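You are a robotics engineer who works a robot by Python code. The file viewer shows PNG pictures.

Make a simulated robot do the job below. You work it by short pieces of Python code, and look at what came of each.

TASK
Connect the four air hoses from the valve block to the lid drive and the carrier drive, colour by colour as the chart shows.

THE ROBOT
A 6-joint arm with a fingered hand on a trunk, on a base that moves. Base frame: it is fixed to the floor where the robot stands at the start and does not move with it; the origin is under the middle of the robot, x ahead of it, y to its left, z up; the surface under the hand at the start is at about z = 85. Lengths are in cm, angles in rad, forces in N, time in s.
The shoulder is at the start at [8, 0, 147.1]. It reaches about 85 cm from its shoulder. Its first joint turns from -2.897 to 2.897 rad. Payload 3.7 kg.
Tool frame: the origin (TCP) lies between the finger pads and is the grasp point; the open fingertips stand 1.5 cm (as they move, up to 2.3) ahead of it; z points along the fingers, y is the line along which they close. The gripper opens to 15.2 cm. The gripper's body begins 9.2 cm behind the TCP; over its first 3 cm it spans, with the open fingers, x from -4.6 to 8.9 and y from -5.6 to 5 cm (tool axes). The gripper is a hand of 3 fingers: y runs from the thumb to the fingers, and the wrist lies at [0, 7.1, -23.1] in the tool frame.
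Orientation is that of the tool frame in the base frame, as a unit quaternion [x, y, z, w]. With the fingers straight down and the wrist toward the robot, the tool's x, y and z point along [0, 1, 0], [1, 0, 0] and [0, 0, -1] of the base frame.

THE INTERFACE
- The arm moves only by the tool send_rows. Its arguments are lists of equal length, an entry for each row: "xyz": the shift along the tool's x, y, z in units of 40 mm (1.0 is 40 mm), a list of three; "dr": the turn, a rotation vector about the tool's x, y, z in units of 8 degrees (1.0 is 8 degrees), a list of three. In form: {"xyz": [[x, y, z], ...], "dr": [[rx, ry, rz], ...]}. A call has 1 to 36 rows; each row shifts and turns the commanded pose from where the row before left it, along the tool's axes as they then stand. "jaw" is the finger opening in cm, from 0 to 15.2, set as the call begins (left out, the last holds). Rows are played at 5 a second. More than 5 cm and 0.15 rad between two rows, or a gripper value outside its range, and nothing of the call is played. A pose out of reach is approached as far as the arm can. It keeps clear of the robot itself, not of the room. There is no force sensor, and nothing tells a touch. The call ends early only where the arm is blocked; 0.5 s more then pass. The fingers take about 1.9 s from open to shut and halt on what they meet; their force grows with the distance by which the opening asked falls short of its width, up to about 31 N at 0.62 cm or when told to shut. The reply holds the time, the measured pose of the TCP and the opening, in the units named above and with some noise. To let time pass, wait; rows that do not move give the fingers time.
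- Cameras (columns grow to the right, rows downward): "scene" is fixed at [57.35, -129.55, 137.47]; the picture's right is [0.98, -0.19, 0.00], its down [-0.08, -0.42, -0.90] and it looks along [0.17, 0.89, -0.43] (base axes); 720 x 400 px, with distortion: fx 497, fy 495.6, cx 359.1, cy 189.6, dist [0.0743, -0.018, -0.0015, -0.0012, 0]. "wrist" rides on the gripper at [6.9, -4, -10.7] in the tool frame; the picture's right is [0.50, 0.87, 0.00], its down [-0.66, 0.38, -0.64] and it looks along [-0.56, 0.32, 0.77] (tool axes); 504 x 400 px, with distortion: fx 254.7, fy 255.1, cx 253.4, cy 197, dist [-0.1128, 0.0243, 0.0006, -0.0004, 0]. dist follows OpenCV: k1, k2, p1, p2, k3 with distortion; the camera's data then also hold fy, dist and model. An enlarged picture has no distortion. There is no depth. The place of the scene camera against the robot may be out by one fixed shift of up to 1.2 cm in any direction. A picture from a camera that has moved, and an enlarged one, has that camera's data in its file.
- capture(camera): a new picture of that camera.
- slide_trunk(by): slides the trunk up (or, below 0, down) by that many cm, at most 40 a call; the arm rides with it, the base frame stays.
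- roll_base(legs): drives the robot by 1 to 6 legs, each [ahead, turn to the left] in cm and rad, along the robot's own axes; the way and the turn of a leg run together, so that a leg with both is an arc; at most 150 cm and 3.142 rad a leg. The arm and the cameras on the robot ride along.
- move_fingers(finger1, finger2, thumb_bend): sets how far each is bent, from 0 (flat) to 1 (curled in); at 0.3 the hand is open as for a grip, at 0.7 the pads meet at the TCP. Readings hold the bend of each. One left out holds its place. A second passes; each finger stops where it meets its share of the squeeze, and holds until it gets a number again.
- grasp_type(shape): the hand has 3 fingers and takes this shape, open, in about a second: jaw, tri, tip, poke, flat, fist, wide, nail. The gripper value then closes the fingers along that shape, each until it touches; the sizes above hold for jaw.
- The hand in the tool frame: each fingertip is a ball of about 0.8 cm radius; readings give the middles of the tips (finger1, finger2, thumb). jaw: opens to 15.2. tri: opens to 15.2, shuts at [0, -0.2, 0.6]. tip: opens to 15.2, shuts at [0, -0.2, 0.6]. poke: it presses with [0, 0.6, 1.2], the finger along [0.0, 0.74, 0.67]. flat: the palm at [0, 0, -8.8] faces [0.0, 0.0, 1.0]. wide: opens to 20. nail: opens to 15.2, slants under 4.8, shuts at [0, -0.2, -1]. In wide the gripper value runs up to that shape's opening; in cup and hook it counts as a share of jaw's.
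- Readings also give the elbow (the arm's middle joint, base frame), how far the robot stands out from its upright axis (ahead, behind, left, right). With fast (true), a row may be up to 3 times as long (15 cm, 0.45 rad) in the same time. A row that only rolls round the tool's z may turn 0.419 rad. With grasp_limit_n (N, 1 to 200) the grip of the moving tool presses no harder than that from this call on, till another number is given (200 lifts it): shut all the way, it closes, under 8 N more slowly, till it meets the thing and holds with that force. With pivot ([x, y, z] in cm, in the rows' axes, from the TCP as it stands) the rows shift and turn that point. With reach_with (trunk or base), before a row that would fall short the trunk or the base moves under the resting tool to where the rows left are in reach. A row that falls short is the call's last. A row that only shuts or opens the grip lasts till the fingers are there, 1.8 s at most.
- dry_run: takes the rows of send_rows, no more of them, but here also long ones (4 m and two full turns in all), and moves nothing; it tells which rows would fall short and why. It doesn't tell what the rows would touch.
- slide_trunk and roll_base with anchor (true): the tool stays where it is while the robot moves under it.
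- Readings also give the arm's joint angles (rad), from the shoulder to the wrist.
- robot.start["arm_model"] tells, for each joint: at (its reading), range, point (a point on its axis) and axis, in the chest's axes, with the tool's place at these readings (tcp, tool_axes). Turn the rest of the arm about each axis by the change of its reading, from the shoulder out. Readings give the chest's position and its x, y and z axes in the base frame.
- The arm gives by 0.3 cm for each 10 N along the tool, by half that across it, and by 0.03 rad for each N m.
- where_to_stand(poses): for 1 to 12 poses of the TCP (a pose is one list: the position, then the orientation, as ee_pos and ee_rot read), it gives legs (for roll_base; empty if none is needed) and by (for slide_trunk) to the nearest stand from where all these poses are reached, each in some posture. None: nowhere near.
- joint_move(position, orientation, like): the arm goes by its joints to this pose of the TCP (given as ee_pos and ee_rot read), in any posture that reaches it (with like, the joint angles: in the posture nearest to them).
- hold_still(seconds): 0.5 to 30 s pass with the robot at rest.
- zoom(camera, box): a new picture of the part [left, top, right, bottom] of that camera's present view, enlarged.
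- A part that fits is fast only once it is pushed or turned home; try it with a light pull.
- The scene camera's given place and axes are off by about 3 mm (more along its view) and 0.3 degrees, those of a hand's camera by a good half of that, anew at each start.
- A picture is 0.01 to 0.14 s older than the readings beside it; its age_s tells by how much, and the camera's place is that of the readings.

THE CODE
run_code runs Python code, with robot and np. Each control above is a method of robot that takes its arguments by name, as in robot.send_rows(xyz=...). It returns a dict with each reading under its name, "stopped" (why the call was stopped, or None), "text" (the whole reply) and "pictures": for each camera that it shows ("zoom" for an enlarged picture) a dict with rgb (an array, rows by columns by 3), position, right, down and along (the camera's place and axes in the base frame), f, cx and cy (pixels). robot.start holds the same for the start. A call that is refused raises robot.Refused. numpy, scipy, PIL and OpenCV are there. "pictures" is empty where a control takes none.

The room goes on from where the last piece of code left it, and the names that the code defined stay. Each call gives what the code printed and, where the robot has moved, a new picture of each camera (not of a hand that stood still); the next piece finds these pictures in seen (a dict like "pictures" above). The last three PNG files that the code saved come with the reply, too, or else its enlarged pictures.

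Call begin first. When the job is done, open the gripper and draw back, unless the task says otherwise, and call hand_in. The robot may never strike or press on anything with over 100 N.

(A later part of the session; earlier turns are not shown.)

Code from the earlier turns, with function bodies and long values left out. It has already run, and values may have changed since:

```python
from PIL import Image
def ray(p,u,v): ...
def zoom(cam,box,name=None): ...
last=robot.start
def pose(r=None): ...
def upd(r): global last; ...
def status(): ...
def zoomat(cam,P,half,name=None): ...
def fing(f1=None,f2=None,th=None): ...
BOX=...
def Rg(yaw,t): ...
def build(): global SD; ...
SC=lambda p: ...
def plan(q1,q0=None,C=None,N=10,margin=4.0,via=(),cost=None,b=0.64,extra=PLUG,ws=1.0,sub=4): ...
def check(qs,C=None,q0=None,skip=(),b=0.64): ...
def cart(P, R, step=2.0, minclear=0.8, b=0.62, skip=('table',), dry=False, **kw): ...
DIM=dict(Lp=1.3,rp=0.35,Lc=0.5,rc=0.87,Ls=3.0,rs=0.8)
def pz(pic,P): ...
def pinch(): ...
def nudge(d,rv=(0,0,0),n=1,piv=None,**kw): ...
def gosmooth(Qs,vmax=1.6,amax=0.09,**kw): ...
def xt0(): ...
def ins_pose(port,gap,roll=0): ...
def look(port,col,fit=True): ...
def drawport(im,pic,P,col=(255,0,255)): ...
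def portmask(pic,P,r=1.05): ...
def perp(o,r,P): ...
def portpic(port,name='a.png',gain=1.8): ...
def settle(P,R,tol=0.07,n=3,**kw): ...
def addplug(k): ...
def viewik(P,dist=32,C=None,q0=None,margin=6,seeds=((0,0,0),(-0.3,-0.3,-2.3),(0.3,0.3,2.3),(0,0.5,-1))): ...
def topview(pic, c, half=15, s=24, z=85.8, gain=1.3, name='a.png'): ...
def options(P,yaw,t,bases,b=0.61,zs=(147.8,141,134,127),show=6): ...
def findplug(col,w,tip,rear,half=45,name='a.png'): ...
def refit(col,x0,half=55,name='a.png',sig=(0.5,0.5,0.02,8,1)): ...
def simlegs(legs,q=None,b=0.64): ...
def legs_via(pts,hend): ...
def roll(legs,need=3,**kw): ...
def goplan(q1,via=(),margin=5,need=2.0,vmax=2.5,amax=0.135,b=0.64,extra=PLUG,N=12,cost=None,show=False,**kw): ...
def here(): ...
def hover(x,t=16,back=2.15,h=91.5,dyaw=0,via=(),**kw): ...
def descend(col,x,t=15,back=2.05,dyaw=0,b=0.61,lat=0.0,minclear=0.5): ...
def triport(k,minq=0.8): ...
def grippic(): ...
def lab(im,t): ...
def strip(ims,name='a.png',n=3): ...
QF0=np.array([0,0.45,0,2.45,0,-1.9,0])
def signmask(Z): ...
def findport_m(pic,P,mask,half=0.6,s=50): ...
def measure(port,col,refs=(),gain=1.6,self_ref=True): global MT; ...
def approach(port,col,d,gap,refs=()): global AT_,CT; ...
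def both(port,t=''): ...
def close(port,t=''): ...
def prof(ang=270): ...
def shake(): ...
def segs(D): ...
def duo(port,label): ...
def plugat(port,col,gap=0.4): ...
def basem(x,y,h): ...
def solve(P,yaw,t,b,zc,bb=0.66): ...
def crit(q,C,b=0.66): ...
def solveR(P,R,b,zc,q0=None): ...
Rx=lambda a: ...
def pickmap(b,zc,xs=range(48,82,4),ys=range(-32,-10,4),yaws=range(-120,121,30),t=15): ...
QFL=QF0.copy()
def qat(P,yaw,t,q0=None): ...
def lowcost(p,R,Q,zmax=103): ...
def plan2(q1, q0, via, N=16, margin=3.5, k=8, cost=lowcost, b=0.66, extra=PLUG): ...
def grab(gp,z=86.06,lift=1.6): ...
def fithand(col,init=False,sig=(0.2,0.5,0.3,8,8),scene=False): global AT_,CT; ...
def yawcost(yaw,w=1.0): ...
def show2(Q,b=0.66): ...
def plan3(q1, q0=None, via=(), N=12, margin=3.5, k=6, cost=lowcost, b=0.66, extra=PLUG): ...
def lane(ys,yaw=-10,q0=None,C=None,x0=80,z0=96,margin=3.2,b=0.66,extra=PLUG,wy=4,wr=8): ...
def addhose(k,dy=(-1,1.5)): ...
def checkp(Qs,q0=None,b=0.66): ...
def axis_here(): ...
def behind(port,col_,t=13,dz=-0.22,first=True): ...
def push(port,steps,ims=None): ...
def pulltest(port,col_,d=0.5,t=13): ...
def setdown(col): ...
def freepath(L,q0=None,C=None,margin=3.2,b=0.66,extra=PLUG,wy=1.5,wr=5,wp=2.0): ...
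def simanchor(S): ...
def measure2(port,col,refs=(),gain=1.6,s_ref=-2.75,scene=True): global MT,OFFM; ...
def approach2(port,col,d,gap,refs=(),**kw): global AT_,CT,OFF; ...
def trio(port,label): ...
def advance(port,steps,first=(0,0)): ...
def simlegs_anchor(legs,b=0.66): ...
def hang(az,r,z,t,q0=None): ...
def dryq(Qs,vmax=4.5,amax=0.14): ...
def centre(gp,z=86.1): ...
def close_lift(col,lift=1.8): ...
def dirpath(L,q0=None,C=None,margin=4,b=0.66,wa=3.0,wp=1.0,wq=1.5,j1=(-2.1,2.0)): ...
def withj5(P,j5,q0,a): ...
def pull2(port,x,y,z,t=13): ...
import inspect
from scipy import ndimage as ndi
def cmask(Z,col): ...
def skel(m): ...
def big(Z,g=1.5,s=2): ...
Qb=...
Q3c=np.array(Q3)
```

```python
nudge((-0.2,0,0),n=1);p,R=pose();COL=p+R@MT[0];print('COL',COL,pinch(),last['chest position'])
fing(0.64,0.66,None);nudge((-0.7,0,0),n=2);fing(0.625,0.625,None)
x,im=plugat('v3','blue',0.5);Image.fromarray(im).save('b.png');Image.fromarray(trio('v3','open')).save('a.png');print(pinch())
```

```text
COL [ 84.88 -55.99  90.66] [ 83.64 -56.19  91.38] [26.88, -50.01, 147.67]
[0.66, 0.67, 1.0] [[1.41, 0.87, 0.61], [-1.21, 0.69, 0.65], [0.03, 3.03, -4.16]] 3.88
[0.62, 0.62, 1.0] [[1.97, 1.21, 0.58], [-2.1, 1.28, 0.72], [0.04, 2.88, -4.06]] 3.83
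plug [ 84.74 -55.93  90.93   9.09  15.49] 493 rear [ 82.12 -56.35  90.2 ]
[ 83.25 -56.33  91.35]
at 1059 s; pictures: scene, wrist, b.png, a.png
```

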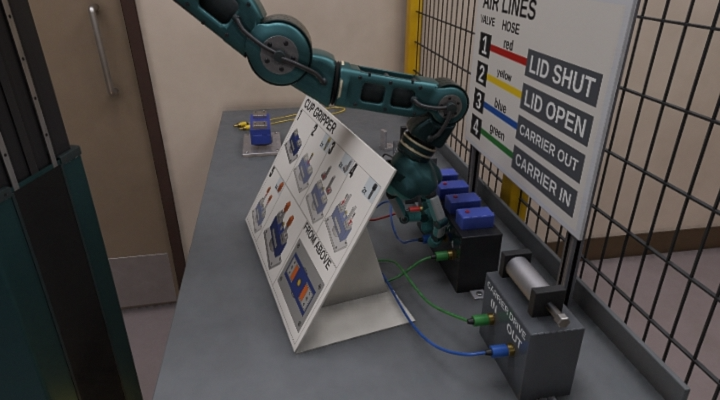

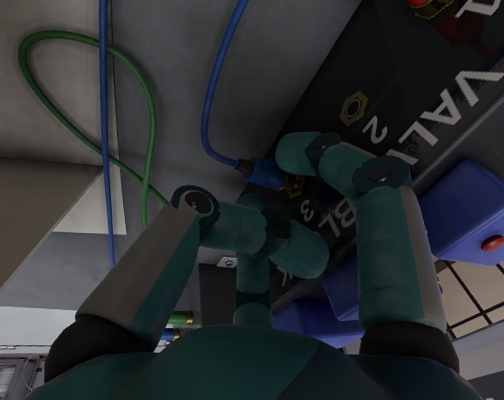

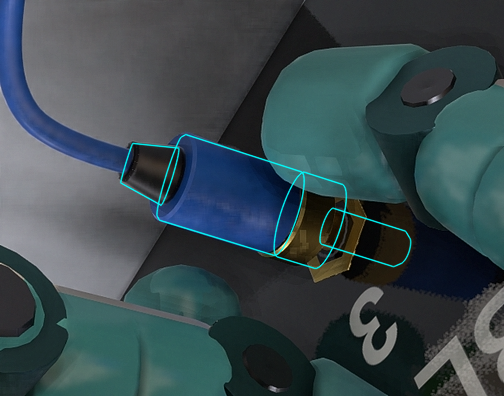

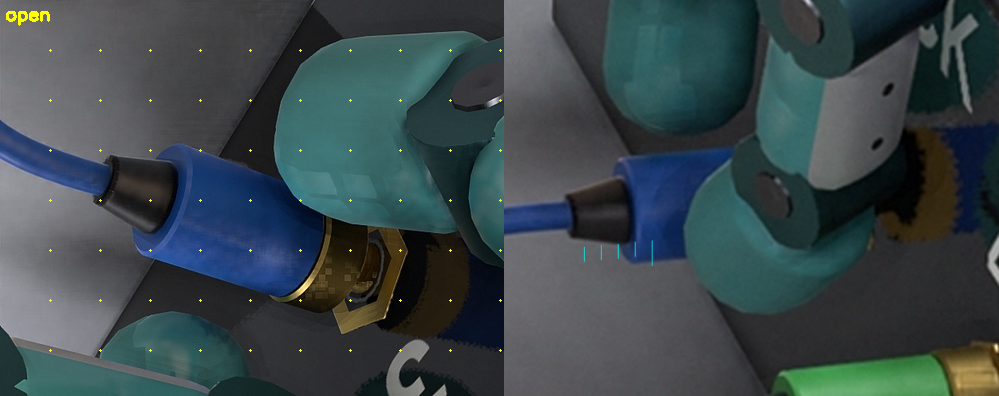

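```python
sk=('table','hosev4','hoseg')
cart((81.3,-56.2,91.0),Rg(0,12),step=0.7,b=0.625,skip=sk,minclear=0.3)
cart((81.3,-56.2,90.3),Rg(0,12),step=0.5,b=0.625,skip=sk,minclear=0.3);i1=trio('v3','behind')
fing(0.71,0.71,None);i2=trio('v3','closed');strip([i1,i2],n=1);print(pinch(),last['chest position'])
```

```text
cart: worst ('hand-valve', 1.2) ikerr 0.0 q [-0.18  0.61  0.    0.86 -0.04 -1.95 -0.09]
  pinch [ 81.12 -55.98  91.  ] ang err [ 0.22 -0.07  0.27]
cart: worst ('hand-plugv4', 0.8) ikerr 0.0 q [-0.18  0.62  0.    0.81 -0.04 -1.91 -0.09]
  pinch [ 81.38 -56.23  90.3 ] ang err [-0.29  0.02 -0.36]
[0.7, 0.7, 1.0] [[0.68, 0.44, 0.56], [-0.79, 0.47, 0.61], [0.08, 2.88, -4.06]] 3.81
[ 81.37 -56.24  90.29] [26.93, -50.08, 147.8]
at 1062 s; pictures: scene, wrist, a.png
```

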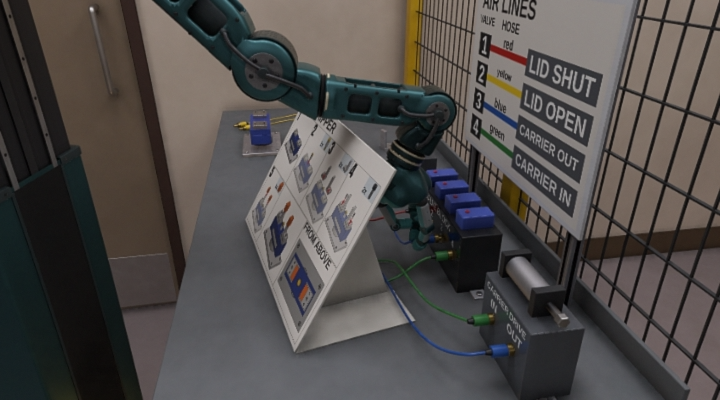

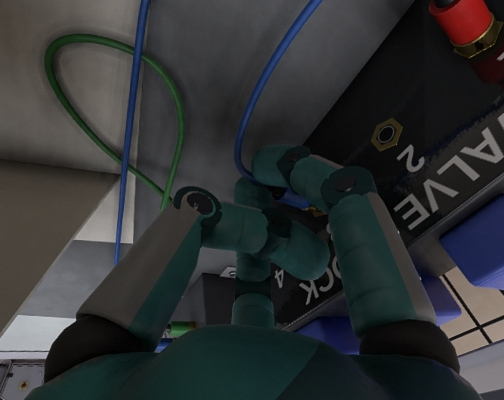

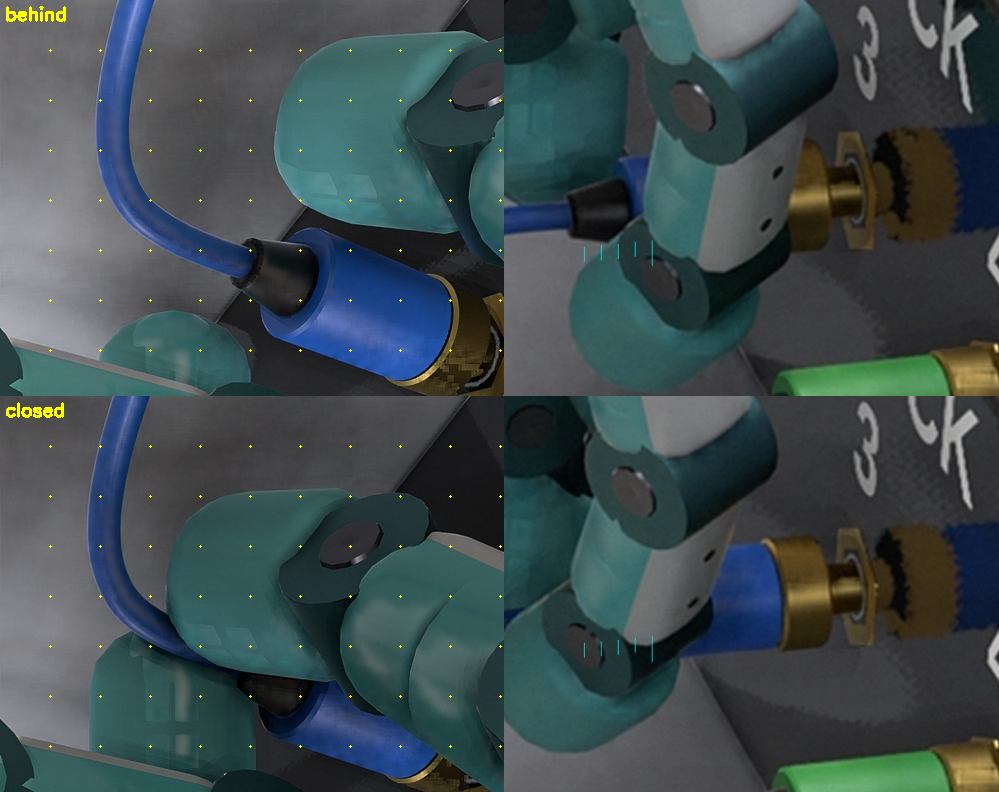

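```python
ims=push('v3',(0.8,0.45))
```

```text
push 0.8 [ 81.55 -56.27  90.22] [[0.68, 0.44, 0.56], [-0.74, 0.49, 0.58]] [26.7, -49.96, 147.62] j4 0.73
push 0.45 [ 81.71 -56.23  90.14] [[0.64, 0.46, 0.52], [-0.74, 0.43, 0.62]] [26.58, -49.98, 147.72] j4 0.688
at 1064 s; pictures: scene, wrist, a.png
```

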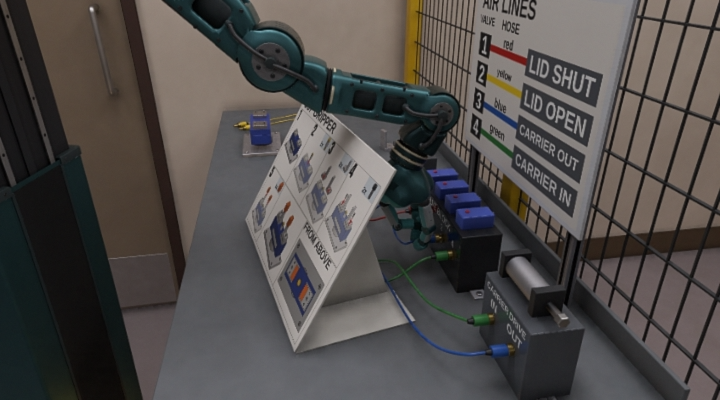

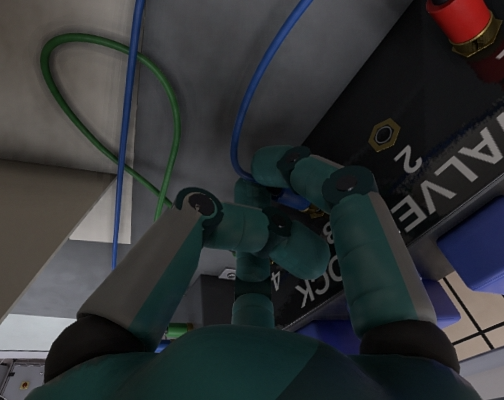

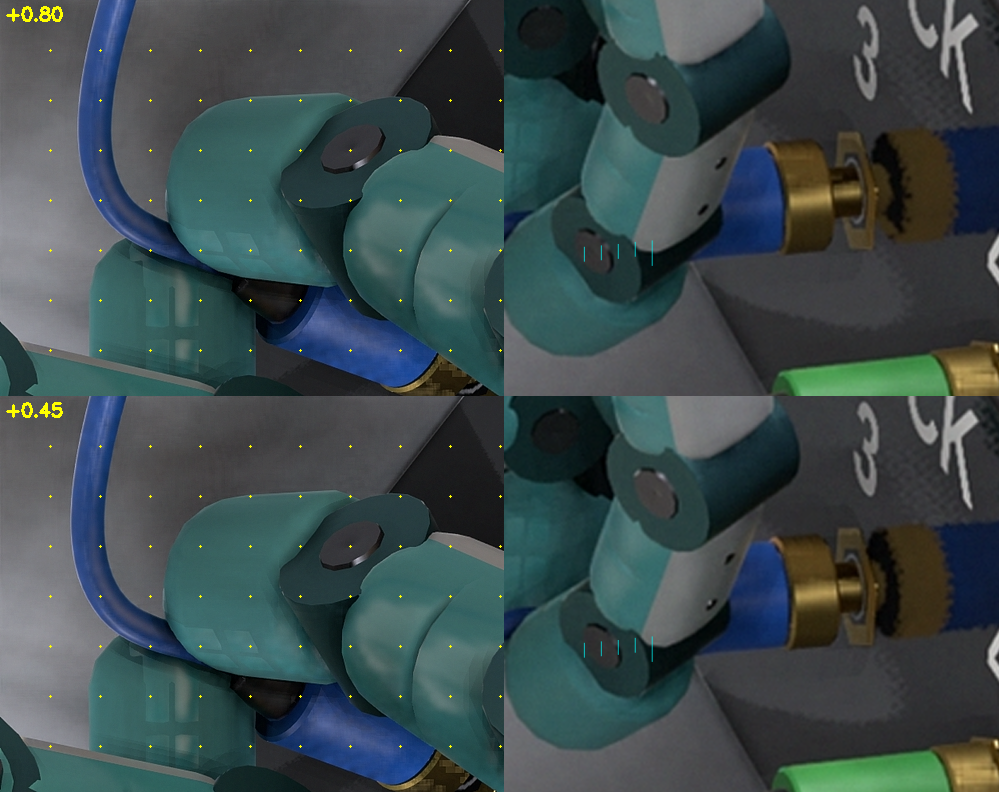

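```python
ims=push('v3',(0.4,))
```

```text
push 0.4 [ 82.15 -56.3   90.24] [[0.77, 0.4, 0.58], [-0.76, 0.48, 0.59]] [26.54, -49.98, 147.72] j4 0.632
at 1065 s; pictures: scene, wrist, a.png
```

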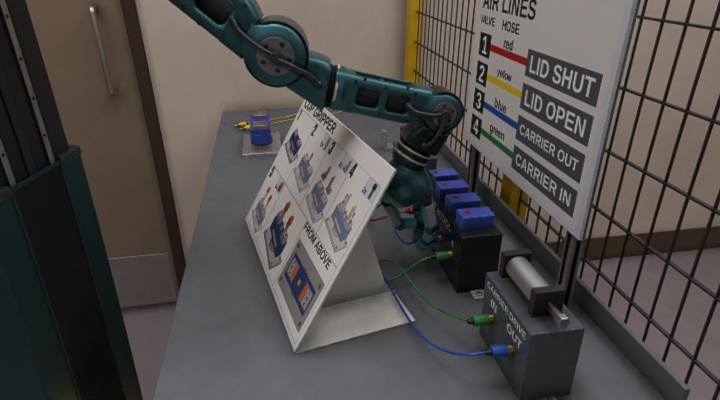

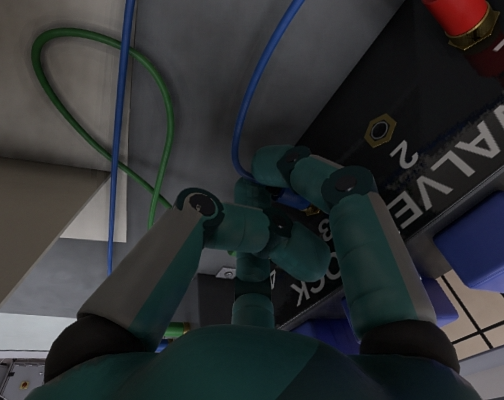

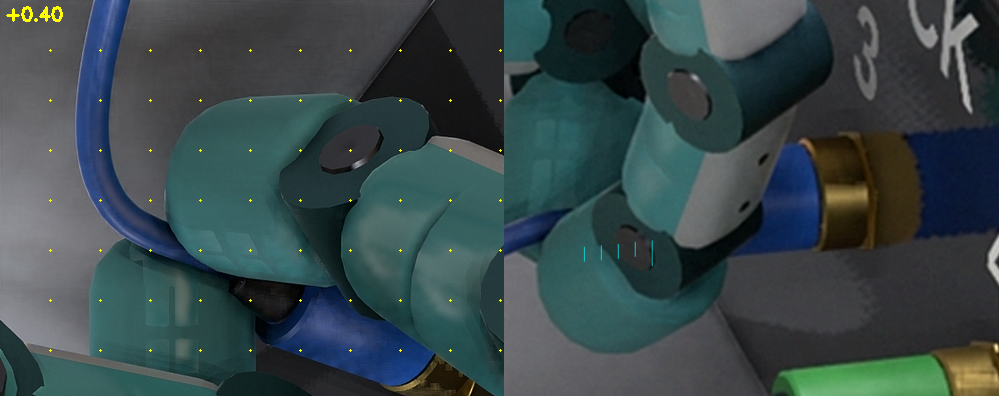

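```python
nudge((-1.1,0,0),n=2);print(pinch(),last['chest position']);fing(0.635,0.635,None)
i1=pull2('v3',83.15,-56.25,90.6)
cart((82,-56.2,93.3),Rg(0,13),step=0.7,b=0.635,skip=('table','hosev4','hoseg'),minclear=0.3);i2=trio('v3','clear');strip([i1,i2],n=1)
```

```text
[ 81.96 -56.34  90.39] [27.02, -50.04, 147.64]
[0.63, 0.62, 1.0] [[2.08, 1.19, 0.57], [-2.0, 1.04, 0.6], [-0.01, 2.92, -4.17]] 3.96
cart: worst ('hand-hosev4', 0.4) ikerr 0.0 q [-0.18  0.68  0.    0.7  -0.04 -1.85 -0.09]
  pinch [ 83.06 -56.27  90.6 ] ang err [-0.01 -0.17  0.08]
[0.65, 0.64, 1.0] [[1.39, 0.81, 0.68], [-1.59, 0.9, 0.67], [-0.08, 2.86, -4.06]] 3.82
pull: pinch moved [-0.38  0.11 -0.14] chest [0.01 0.02 0.  ]
[0.65, 0.62, 1.0] [[1.68, 0.97, 0.64], [-1.93, 1.17, 0.8], [0.04, 2.98, -3.96]] 3.82
cart: worst ('hand-valve', 1.6) ikerr 0.31 q [-0.18  0.61  0.    0.92 -0.04 -2.01 -0.09]
Traceback (most recent call last):
  File "code286", line 3, in <module>
    cart((82,-56.2,93.3),Rg(0,13),step=0.7,b=0.635,skip=('table','hosev4','hoseg'),minclear=0.3);i2=trio('v3','clear');strip([i1,i2],n=1)
    ~~~~^^^^^^^^^^^^^^^^^^^^^^^^^^^^^^^^^^^^^^^^^^^^^^^^^^^^^^^^^^^^^^^^^^^^^^^^^^^^^^^^^^^^^^^^
  File "code41", line 12, in cart
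    if worst[1]<minclear or emax>0.25:raise RuntimeError('not run')
                                      ^^^^^^^^^^^^^^^^^^^^^^^^^^^^^
RuntimeError: not run
at 1072 s; pictures: scene, wrist, 1649_zoom.png, 1651_zoom.png
```

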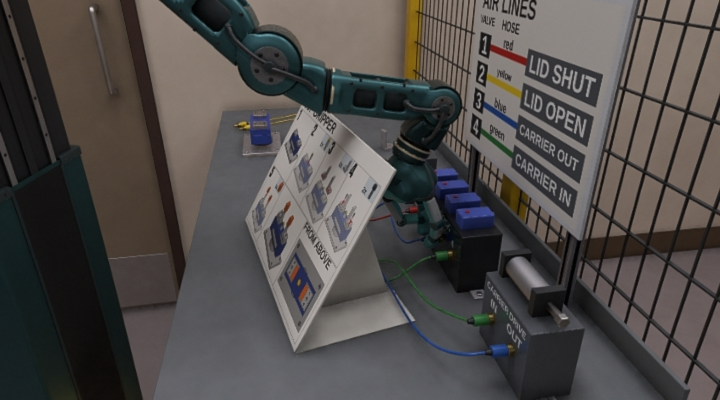

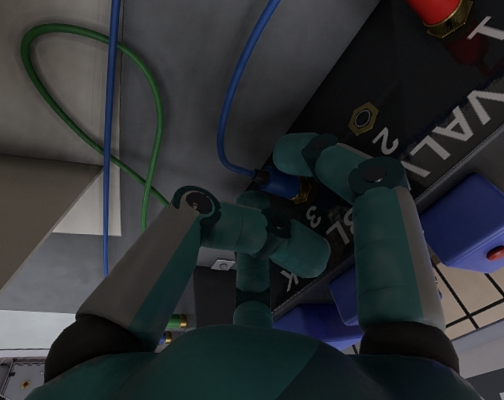

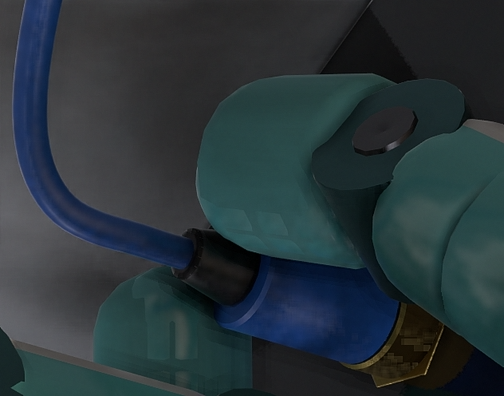

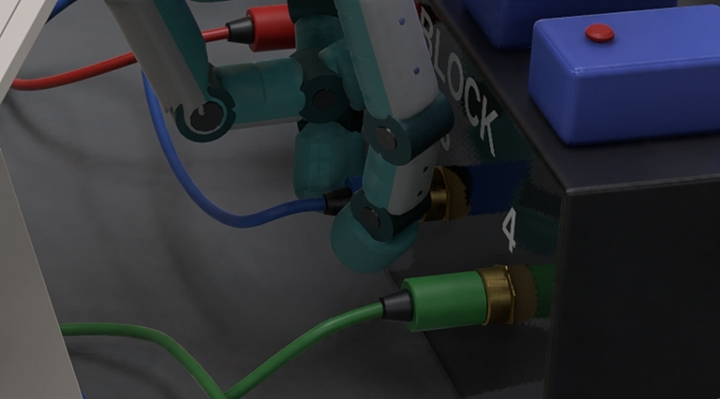

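```python
sk=('table','hosev4','hoseg')
cart((82.5,-56.25,92.2),Rg(0,13),step=0.7,b=0.635,skip=sk,minclear=0.3)
simanchor([-1.0]);r=upd(robot.roll_base(legs=[[-1.0,0]],anchor=True));status()
cart((82,-56.2,93.5),Rg(0,15),step=0.7,b=0.635,skip=sk,minclear=0.3);i2=trio('v3','clear');strip([i2],n=1)
```

```text
cart: worst ('hand-valve', 1.5) ikerr 0.0 q [-0.18  0.64  0.    0.85 -0.04 -1.95 -0.09]
  pinch [ 82.71 -56.37  92.42] ang err [-0.03  0.32  0.24]
-1.0 [-0.17  0.69  0.    0.75 -0.04 -1.91 -0.09] 0.0 [('hand-valve', 1.3), ('hand-hosev4', 1.6), ('hand-plugv4', 2.1)]
p [ 81.63 -56.43  92.7 ] z [ 0.23  0.   -0.97] x [0. 1. 0.] open 3.81 q [-0.17  0.68  0.    0.78 -0.04 -1.92 -0.09] base [25.96, -50.21, -0.269] chest z 147.68
cart: worst ('hand-valve', 1.8) ikerr 0.0 q [-0.17  0.61  0.    0.96 -0.04 -2.   -0.1 ]
  pinch [ 82.   -56.13  93.68] ang err [ 0.28  0.03 -0.29]
at 1075 s; pictures: scene, wrist, a.png
```

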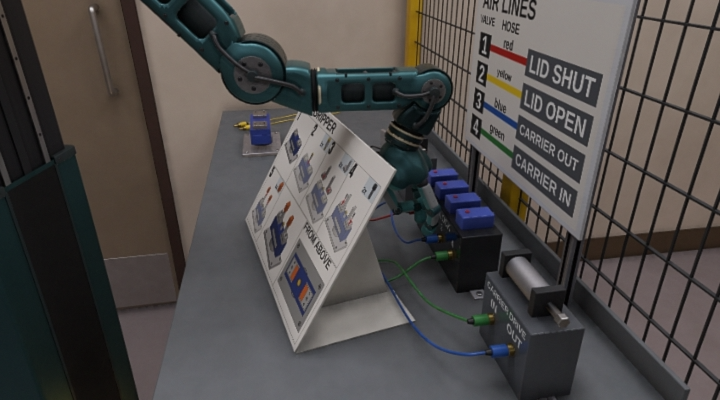

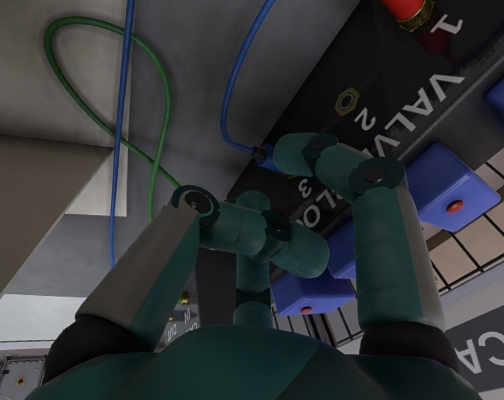

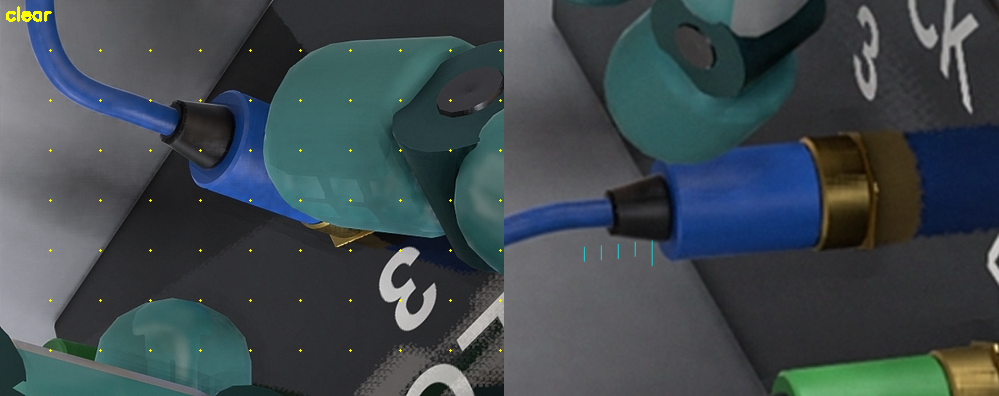

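```python
addplug('v3');fing(0.66,0.66,None)
Zs=SC(zoomat('scene',np.array([78,-48,89.]),45));Zw=zoom('wrist',[80,0,330,198])
Image.fromarray(big(Zs,1.5,1.5)).save('a.png');Image.fromarray(big(Zw,1.5,1.5)).save('b.png')
def trihose(Za,Zb,col,zr=(85.1,97),n=30,rb=None):
    sa,da=skel(cmask(Za,col));sb,db=skel(cmask(Zb,col));dist_b=ndi.distance_transform_edt(~sb);H,W=sb.shape
    vs,us=np.nonzero(sa);out=[]
    for i in range(0,len(us),max(1,len(us)//n)):
        oo,r=ray(Za,us[i],vs[i]);zs=np.arange(*zr,0.05);P=oo+r*((zs-oo[2])/r[2])[:,None];uv=pz(Zb,P)
        ok=(uv[:,0]>0)&(uv[:,0]<W-1)&(uv[:,1]>0)&(uv[:,1]<H-1);dd=np.full(len(P),99.);dd[ok]=ndi.map_coordinates(dist_b,[uv[ok,1],uv[ok,0]],order=1);k=dd.argmin()
        print(us[i],vs[i],'r',da[vs[i],us[i]].round(1),P[k].round(1),dd[k].round(1),(dd<1.5).sum())
trihose(Zw,Zs,'blue')
```

```text
[0.66, 0.66, 1.0] [[1.44, 0.84, 0.71], [-1.39, 0.85, 0.67], [0.04, 2.89, -3.95]] 3.74
111 0 r 8.0 [ 73.7 -50.7  95.1] 21.9 0
386 12 r 8.5 [ 78.  -48.9  91.7] 0.0 29
377 28 r 8.1 [ 78.  -49.2  91.8] 0.0 28
110 39 r 8.0 [ 73.8 -51.   95.3] 18.1 0
363 55 r 8.1 [ 77.8 -49.7  92.2] 0.0 26
109 70 r 8.0 [ 73.8 -51.3  95.4] 15.0 0
349 83 r 7.6 [ 77.6 -50.2  92.8] 0.0 23
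108 100 r 7.0 [ 73.9 -51.7  95.6] 11.9 0
338 109 r 7.1 [ 77.5 -50.6  93.2] 0.0 16
106 120 r 7.0 [ 73.9 -51.9  95.7] 10.1 0
106 129 r 7.0 [ 74.  -52.   95.7] 9.0 0
325 139 r 7.1 [ 77.4 -51.1  93.7] 0.1 16
106 156 r 7.0 [ 74.  -52.3  95.9] 5.7 0
314 172 r 6.7 [ 79.1 -53.1  88.9] 0.2 6
104 192 r 7.0 [ 74.1 -52.7  96.1] 1.8 0
104 205 r 6.0 [ 74.1 -52.8  96.2] 0.1 4
102 218 r 6.0 [ 74.2 -53.   96.3] 0.1 3
300 226 r 6.1 [ 79.3 -54.6  89.4] 1.2 2
101 236 r 6.0 [ 74.2 -53.1  96.5] 0.2 3
297 243 r 5.8 [ 79.4 -55.1  89.6] 0.8 2
101 255 r 6.0 [ 74.3 -53.3  96.7] 0.8 2
296 262 r 6.0 [ 79.5 -55.6  89.9] 0.1 3
100 272 r 6.0 [ 74.3 -53.5  96.8] 0.6 1
99 283 r 6.0 [ 74.3 -53.6  96.9] 1.5 1
98 297 r 6.0 [ 74.3 -53.8  97. ] 2.5 0
98 308 r 5.0 [ 74.4 -54.   97. ] 5.3 0
98 315 r 5.0 [ 74.4 -54.2  97. ] 7.1 0
97 332 r 5.0 [ 74.4 -54.5  97. ] 11.9 0
96 345 r 5.0 [ 74.5 -54.8  97. ] 15.8 0
94 367 r 5.0 [ 74.5 -55.3  97. ] 22.7 0
92 395 r 4.0 [ 74.7 -57.3  95.8] 31.9 0
at 1076 s; pictures: scene, wrist, a.png, b.png
```

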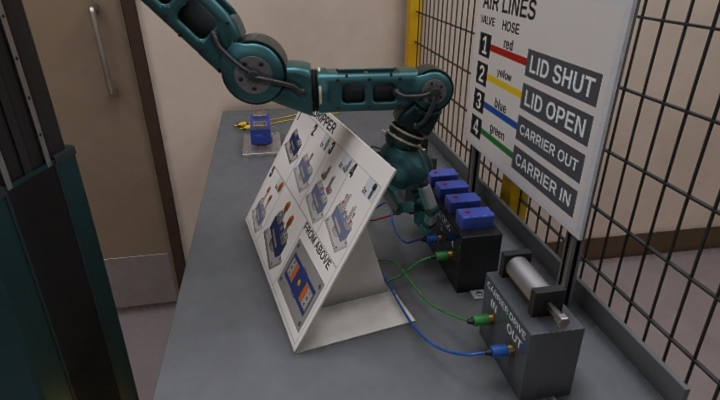

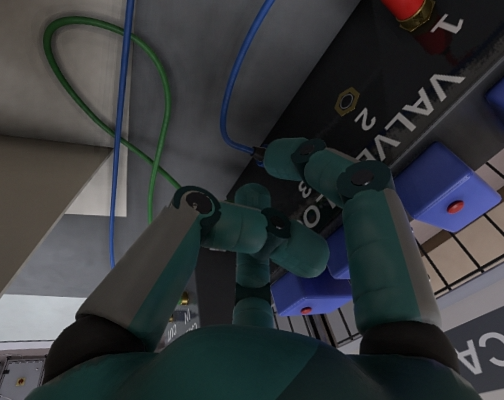

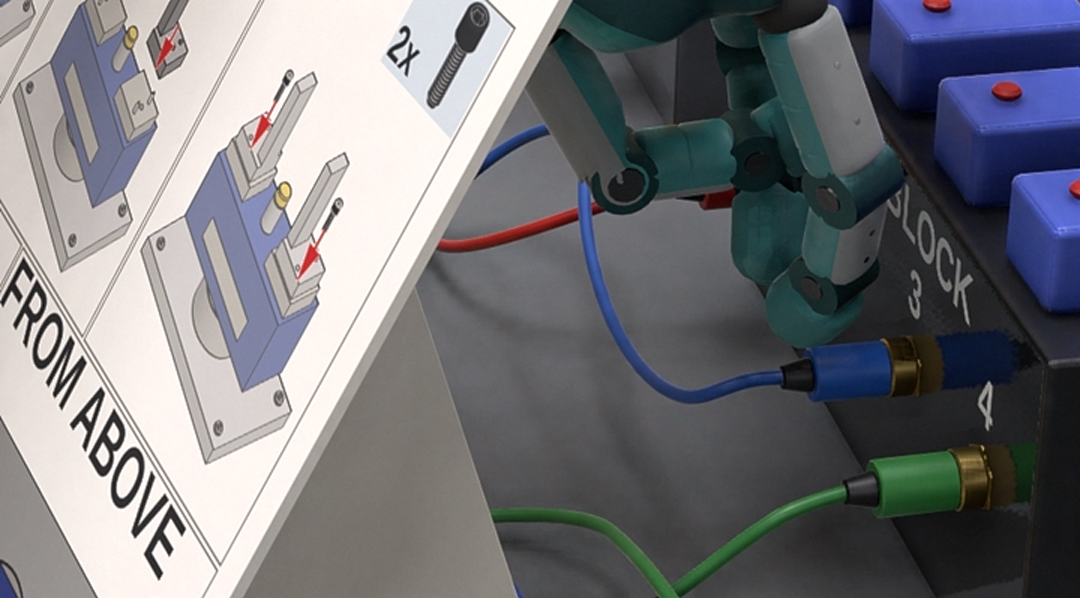

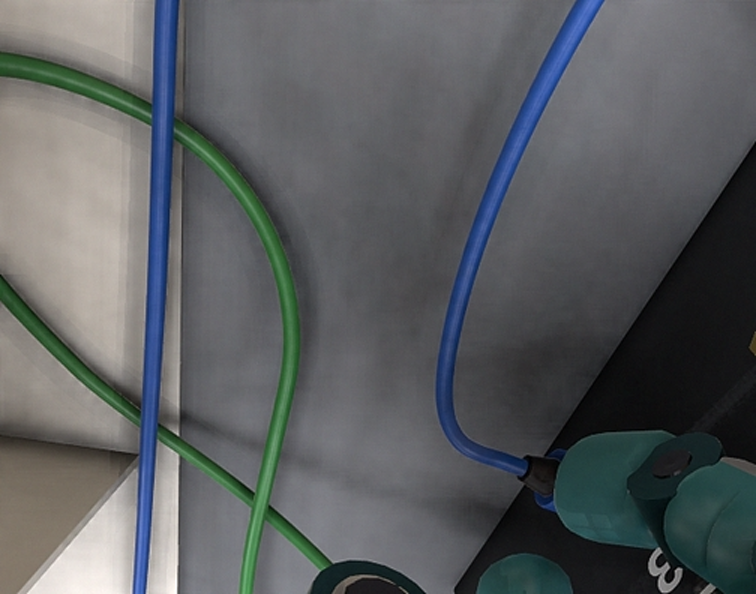

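```python
Qo=freepath([((82,-53,95.5),-12),((81.5,-49.5,97.5),-22),((81.5,-45,99.5),-22),((81.8,-41,101.5),-22),((81,-36,103.5),-18)],wp=1.0,margin=3.2,extra=None) if False else np.vstack([Q3c[0:1],Qb[5:6],Qb[4:5],Qb[3:4]])
show2(Qo);check(Qo,b=0.66,skip=('table',))
V=[]
gosmooth(Qo[:2],vmax=1.1,amax=0.07);V.append(zoom('wrist',[0,0,330,262]))
gosmooth(Qo[2:3],vmax=1.1,amax=0.07);V.append(zoom('wrist',[0,0,330,262]))
gosmooth(Qo[3:4],vmax=1.1,amax=0.07);V.append(zoom('wrist',[0,0,330,262]))
Image.fromarray(np.hstack([big(z,1.4,1) for z in V])).save('a.png')
```

```text
[-0.3   0.44  0.    1.28  0.1  -2.    0.33] [ 81.5 -50.9  94.6] yaw/pitch -15 8 roll 0.0 [('arm-sign', 1.9), ('hand-valve', 2.5)]
[-0.48  0.39  0.    1.45  0.11 -1.96  0.86] [ 80.8 -46.9  97.7] yaw/pitch -34 16 roll -0.01 [('arm-sign', 3.2), ('hand-sign', 3.4)]
[-0.61  0.41  0.    1.53  0.03 -1.98  0.81] [ 81.9 -41.9 101.1] yaw/pitch -26 22 roll -0.01 [('hand-sign', 3.4), ('hand-valves', 3.9)]
[-0.75  0.44  0.    1.56 -0.02 -1.98  0.89] [ 81.6 -35.9 104. ] yaw/pitch -23 26 roll -0.0 [('hand-sign', 3.5), ('hand-lidc', 5.0)]
min clear [('hand-plugv3', 1.5), ('arm-sign', 1.9), ('hand-valve', 2.0), ('hand-hosev4', 3.0), ('hand-valves', 3.2)]
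17 rows
p [ 79.74 -46.31  97.79] z [ 0.42 -0.3  -0.86] x [ 0.56  0.83 -0.01] open 3.74 q [-0.47  0.39  0.    1.45  0.12 -1.96  0.85] base [25.96, -50.21, -0.269] chest z 147.77
11 rows
p [ 81.01 -41.49 101.04] z [ 0.54 -0.27 -0.8 ] x [ 0.44  0.9  -0.01] open 3.79 q [-0.61  0.41  0.    1.52  0.03 -1.98  0.81] base [25.96, -50.21, -0.269] chest z 147.77
11 rows
p [ 80.58 -35.53 103.79] z [ 0.6  -0.27 -0.76] x [ 0.4   0.92 -0.01] open 3.76 q [-0.75  0.44  0.    1.55 -0.02 -1.99  0.9 ] base [25.96, -50.21, -0.269] chest z 147.77
at 1085 s; pictures: scene, wrist, a.png
```

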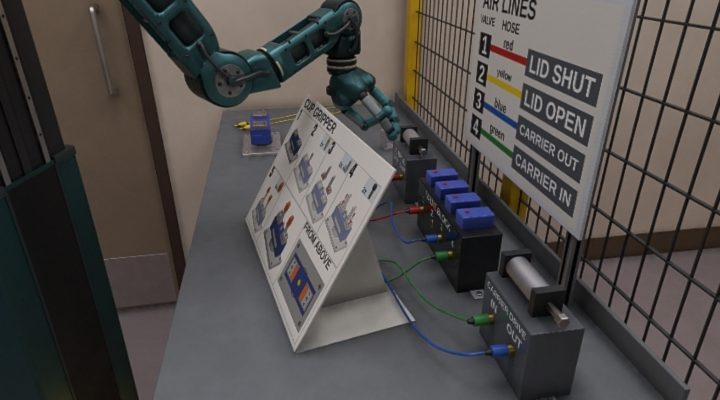

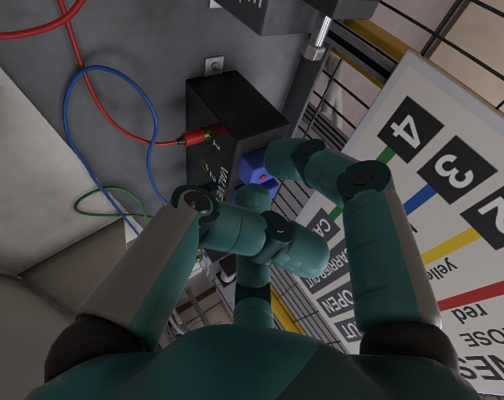

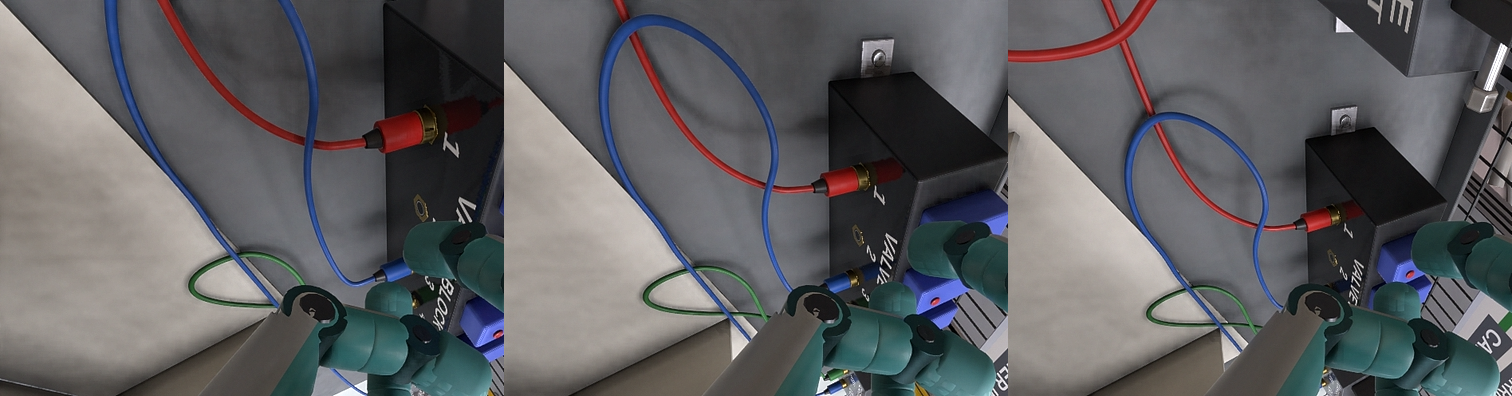

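```python
BOX['hoseb']=((72,79.3),(-56.5,-37),(85,91));addhose('v3',(-1,1));build()
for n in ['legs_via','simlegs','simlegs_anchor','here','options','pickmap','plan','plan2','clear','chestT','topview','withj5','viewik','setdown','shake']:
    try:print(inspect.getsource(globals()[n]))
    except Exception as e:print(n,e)
print(QF0,QFL)
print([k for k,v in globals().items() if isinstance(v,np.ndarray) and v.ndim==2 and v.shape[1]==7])
```

```text
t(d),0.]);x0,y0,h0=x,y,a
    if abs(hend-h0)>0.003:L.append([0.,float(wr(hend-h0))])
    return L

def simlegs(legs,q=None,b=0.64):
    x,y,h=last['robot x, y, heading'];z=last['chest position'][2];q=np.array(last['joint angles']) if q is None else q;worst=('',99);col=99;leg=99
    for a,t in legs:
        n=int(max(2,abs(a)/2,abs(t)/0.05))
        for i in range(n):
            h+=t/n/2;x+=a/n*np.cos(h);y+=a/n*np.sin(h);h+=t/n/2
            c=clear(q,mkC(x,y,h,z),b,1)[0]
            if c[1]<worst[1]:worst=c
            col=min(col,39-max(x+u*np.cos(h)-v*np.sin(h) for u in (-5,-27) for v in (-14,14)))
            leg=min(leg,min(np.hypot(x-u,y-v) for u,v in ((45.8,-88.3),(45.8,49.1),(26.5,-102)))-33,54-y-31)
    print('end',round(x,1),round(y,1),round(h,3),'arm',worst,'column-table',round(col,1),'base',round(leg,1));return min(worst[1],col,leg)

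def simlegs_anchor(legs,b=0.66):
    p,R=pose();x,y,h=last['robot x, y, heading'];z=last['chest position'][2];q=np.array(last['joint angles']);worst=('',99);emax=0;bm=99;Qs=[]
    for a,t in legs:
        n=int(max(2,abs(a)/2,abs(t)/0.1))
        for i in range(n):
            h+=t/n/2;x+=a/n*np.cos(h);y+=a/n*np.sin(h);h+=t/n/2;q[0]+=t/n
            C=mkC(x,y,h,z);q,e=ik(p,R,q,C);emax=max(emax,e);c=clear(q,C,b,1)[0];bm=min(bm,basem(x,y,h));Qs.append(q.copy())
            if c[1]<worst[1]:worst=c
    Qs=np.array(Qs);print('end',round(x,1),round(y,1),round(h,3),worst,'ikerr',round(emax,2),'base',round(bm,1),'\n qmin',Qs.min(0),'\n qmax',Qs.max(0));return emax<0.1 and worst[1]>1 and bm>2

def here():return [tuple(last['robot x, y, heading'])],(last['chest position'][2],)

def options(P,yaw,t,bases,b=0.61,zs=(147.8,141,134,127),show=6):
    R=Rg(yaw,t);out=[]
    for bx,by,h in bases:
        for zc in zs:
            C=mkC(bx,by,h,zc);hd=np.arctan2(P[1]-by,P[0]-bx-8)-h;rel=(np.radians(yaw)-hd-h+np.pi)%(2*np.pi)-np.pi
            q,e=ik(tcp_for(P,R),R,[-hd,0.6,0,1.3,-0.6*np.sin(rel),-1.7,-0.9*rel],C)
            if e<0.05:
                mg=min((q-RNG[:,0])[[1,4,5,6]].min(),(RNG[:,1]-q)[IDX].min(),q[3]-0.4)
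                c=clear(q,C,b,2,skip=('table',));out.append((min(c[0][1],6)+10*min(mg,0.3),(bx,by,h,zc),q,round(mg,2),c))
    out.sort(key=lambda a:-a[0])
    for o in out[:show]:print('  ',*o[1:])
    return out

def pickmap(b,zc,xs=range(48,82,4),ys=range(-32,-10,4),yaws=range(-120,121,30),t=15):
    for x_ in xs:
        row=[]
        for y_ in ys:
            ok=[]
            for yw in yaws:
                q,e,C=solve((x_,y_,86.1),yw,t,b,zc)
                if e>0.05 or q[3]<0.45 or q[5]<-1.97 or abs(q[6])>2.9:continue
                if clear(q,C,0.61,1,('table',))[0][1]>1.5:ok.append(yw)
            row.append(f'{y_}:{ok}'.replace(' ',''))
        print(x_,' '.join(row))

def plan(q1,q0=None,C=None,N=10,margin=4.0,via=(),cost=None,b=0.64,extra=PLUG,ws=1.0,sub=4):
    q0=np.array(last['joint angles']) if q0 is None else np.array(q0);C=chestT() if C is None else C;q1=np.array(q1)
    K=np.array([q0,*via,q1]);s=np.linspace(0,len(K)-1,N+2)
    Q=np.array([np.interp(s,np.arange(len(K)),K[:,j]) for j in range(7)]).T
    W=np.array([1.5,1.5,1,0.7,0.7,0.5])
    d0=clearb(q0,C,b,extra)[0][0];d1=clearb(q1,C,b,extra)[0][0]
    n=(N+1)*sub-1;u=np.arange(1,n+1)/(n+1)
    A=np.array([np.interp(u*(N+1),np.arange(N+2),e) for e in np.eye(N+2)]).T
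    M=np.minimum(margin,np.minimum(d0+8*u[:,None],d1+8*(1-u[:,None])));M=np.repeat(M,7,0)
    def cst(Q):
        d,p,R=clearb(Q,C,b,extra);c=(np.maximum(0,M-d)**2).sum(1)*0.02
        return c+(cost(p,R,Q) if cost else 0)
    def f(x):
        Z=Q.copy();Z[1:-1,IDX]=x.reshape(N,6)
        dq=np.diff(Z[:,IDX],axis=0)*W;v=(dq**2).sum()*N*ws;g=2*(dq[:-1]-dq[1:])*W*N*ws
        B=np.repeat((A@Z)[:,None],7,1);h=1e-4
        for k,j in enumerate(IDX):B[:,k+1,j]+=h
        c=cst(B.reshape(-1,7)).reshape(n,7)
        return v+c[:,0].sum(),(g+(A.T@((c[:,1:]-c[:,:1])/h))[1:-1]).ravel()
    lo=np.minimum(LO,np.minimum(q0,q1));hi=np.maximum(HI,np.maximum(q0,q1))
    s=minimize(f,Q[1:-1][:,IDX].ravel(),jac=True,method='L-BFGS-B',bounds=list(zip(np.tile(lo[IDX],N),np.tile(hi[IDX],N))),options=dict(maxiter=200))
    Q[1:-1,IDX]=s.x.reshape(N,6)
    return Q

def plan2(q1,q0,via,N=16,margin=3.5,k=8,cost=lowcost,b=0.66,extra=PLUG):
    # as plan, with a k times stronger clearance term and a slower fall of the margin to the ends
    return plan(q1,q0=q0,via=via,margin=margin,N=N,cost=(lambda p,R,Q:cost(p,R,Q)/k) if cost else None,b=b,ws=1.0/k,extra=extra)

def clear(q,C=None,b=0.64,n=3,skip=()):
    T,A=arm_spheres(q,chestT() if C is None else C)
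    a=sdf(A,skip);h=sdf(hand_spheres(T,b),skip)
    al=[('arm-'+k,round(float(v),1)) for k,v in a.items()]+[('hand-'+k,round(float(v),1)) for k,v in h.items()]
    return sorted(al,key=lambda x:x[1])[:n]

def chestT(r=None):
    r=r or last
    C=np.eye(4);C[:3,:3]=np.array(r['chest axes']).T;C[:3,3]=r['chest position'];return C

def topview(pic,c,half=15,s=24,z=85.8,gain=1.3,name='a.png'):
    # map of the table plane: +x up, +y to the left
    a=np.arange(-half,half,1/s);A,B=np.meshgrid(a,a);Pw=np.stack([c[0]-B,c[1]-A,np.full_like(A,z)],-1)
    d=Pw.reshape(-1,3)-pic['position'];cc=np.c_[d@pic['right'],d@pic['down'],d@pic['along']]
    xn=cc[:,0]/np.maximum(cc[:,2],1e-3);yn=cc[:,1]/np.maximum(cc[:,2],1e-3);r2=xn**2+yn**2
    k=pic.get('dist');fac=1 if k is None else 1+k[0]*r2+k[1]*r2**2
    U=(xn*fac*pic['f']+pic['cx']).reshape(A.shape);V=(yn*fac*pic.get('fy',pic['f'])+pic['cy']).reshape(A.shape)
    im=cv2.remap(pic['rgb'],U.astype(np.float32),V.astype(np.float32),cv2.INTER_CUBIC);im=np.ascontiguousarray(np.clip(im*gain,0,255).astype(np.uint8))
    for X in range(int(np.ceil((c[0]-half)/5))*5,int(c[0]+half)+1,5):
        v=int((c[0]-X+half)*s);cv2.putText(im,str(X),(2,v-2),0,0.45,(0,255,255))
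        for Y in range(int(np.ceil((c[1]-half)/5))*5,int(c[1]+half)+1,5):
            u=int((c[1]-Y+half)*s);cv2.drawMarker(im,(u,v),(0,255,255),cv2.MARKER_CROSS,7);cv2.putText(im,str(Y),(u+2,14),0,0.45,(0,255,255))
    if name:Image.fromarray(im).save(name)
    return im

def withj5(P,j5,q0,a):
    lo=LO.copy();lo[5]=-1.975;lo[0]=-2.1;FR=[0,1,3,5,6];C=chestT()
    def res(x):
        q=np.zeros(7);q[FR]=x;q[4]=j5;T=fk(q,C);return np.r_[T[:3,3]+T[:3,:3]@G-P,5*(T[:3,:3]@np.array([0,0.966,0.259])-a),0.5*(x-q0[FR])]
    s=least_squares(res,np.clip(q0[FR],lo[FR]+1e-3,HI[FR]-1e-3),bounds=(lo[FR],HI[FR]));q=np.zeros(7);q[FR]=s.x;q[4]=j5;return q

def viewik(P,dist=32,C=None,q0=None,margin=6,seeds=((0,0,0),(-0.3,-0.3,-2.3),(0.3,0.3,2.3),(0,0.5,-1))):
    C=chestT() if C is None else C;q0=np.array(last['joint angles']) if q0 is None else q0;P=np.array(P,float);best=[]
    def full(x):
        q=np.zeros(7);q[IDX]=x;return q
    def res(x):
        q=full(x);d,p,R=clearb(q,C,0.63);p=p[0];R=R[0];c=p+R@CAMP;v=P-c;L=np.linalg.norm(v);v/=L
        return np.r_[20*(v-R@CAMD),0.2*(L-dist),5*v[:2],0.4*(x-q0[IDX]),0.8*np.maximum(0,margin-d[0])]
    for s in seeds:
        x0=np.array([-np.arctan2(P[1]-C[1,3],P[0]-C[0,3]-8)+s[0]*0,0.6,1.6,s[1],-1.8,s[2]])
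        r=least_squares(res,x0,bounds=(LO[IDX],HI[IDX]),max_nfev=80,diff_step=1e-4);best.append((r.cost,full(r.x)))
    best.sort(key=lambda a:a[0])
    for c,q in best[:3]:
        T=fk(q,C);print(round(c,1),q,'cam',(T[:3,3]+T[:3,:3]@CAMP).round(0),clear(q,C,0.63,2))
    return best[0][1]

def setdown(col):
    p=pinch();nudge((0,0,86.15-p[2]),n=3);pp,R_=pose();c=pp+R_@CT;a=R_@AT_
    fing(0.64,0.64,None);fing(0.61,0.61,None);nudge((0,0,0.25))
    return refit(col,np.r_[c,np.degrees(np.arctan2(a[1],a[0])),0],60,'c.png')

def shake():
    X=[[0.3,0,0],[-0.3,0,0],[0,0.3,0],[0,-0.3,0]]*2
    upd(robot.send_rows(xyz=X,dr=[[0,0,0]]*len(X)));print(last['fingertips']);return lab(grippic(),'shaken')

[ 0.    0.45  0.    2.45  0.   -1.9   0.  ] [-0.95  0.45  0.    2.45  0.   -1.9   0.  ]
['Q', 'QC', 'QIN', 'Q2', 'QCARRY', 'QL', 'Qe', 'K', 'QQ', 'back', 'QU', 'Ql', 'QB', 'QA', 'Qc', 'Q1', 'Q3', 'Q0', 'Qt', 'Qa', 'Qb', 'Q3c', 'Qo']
at 1085 s; pictures: none, as the robot has not moved
```

```python
Qo=np.vstack([Qb[2],Qb[1],Qb[0]]);check(Qo,b=0.66,skip=('table',))
gosmooth(Qo,vmax=1.6,amax=0.09)
Qf=plan(QFL,margin=5,N=12,b=0.66);m=check(Qf[1:],b=0.66);show2(Qf[::2])
```

```text
min clear [('hand-sign', 3.1), ('hand-lidc', 5.4), ('arm-sign', 5.8), ('hand-lid', 8.2), ('hand-lever', 8.9)]
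18 rows
p [ 69.38 -22.88 105.48] z [ 0.76 -0.11 -0.65] x [0.15 0.99 0.01] open 3.76 q [-1.2   0.3   0.    1.77 -0.16 -1.98  1.02] base [25.96, -50.21, -0.269] chest z 147.77
min clear [('hand-sign', 4.1), ('arm-sign', 9.9), ('hand-lever', 9.9), ('hand-wbox', 14.6), ('hand-lidc', 16.1)]
[-1.2   0.3   0.    1.77 -0.16 -1.98  1.02] [ 70.4 -23.  105.8] yaw/pitch -9 35 roll 0.01 [('hand-sign', 3.7), ('hand-lever', 9.3)]
[-1.16  0.33  0.    1.87 -0.14 -1.97  0.86] [ 72.6 -20.7 110.3] yaw/pitch -6 38 roll 0.1 [('hand-sign', 6.2), ('arm-sign', 11.0)]
[-1.12  0.35  0.    1.98 -0.11 -1.96  0.7 ] [ 74.4 -19.  115.3] yaw/pitch -3 44 roll 0.17 [('hand-sign', 8.9), ('arm-sign', 12.8)]
[-1.08  0.37  0.    2.08 -0.09 -1.94  0.55] [ 75.5 -18.  120.8] yaw/pitch 1 51 roll 0.21 [('hand-sign', 10.9), ('arm-sign', 13.5)]
[-1.05  0.39  0.    2.19 -0.06 -1.93  0.39] [ 76.  -17.5 126.4] yaw/pitch 4 59 roll 0.2 [('hand-sign', 13.4), ('arm-sign', 13.8)]
[-1.01  0.42  0.    2.29 -0.04 -1.92  0.23] [ 75.7 -17.7 132. ] yaw/pitch 9 68 roll 0.15 [('arm-sign', 14.3), ('hand-sign', 16.3)]
[-0.97  0.44  0.    2.4  -0.01 -1.91  0.08] [ 74.7 -18.4 137.5] yaw/pitch 21 78 roll 0.06 [('arm-sign', 14.4), ('hand-sign', 19.3)]
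at 1089 s; pictures: scene, wrist
```

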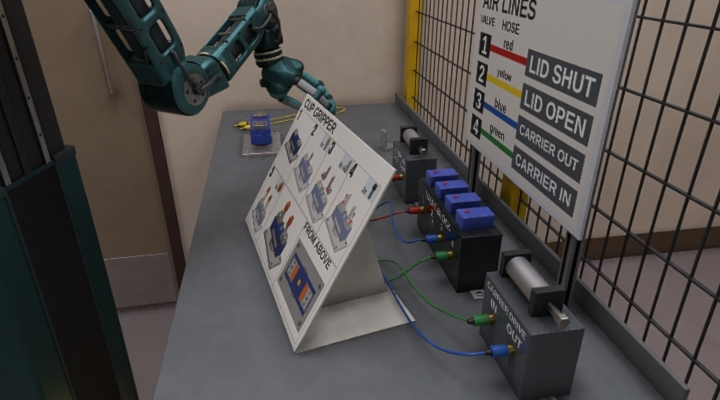

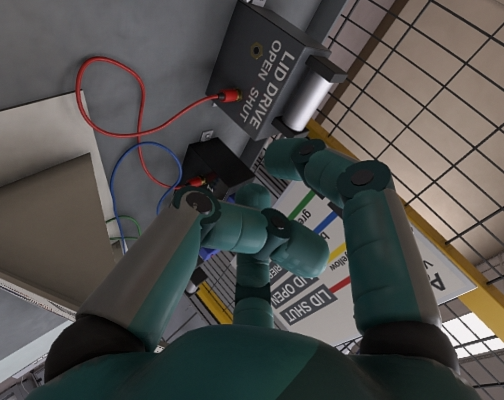

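```python
Qf[:,5]=np.maximum(Qf[:,5],-1.995);gosmooth(Qf[1:],vmax=2.5,amax=0.135)
x0,y0,h0=last['robot x, y, heading'];d1=(21.4-x0)/np.cos(h0);y1=y0+d1*np.sin(h0)
L=[[float(d1),0.],[0.,float(-np.pi/2-h0)],[float(y1-17.6),0.]];print(L,simlegs(L))
```

```text
21 rows
p [ 73.46 -19.18 138.97] z [0.77 0.63 0.13] x [-0.63  0.77  0.  ] open 3.76 q [-0.95  0.45  0.    2.45  0.01 -1.9   0.  ] base [25.96, -50.21, -0.269] chest z 147.77
end 21.4 17.6 -1.571 arm ('arm-sign', 16.3) column-table 3.6 base 5.4
[[-4.7301081908747005, 0.0], [0.0, -1.3017963267948964], [-66.55289081723984, 0.0]] 3.6000000000000085
at 1094 s; pictures: scene, wrist
```

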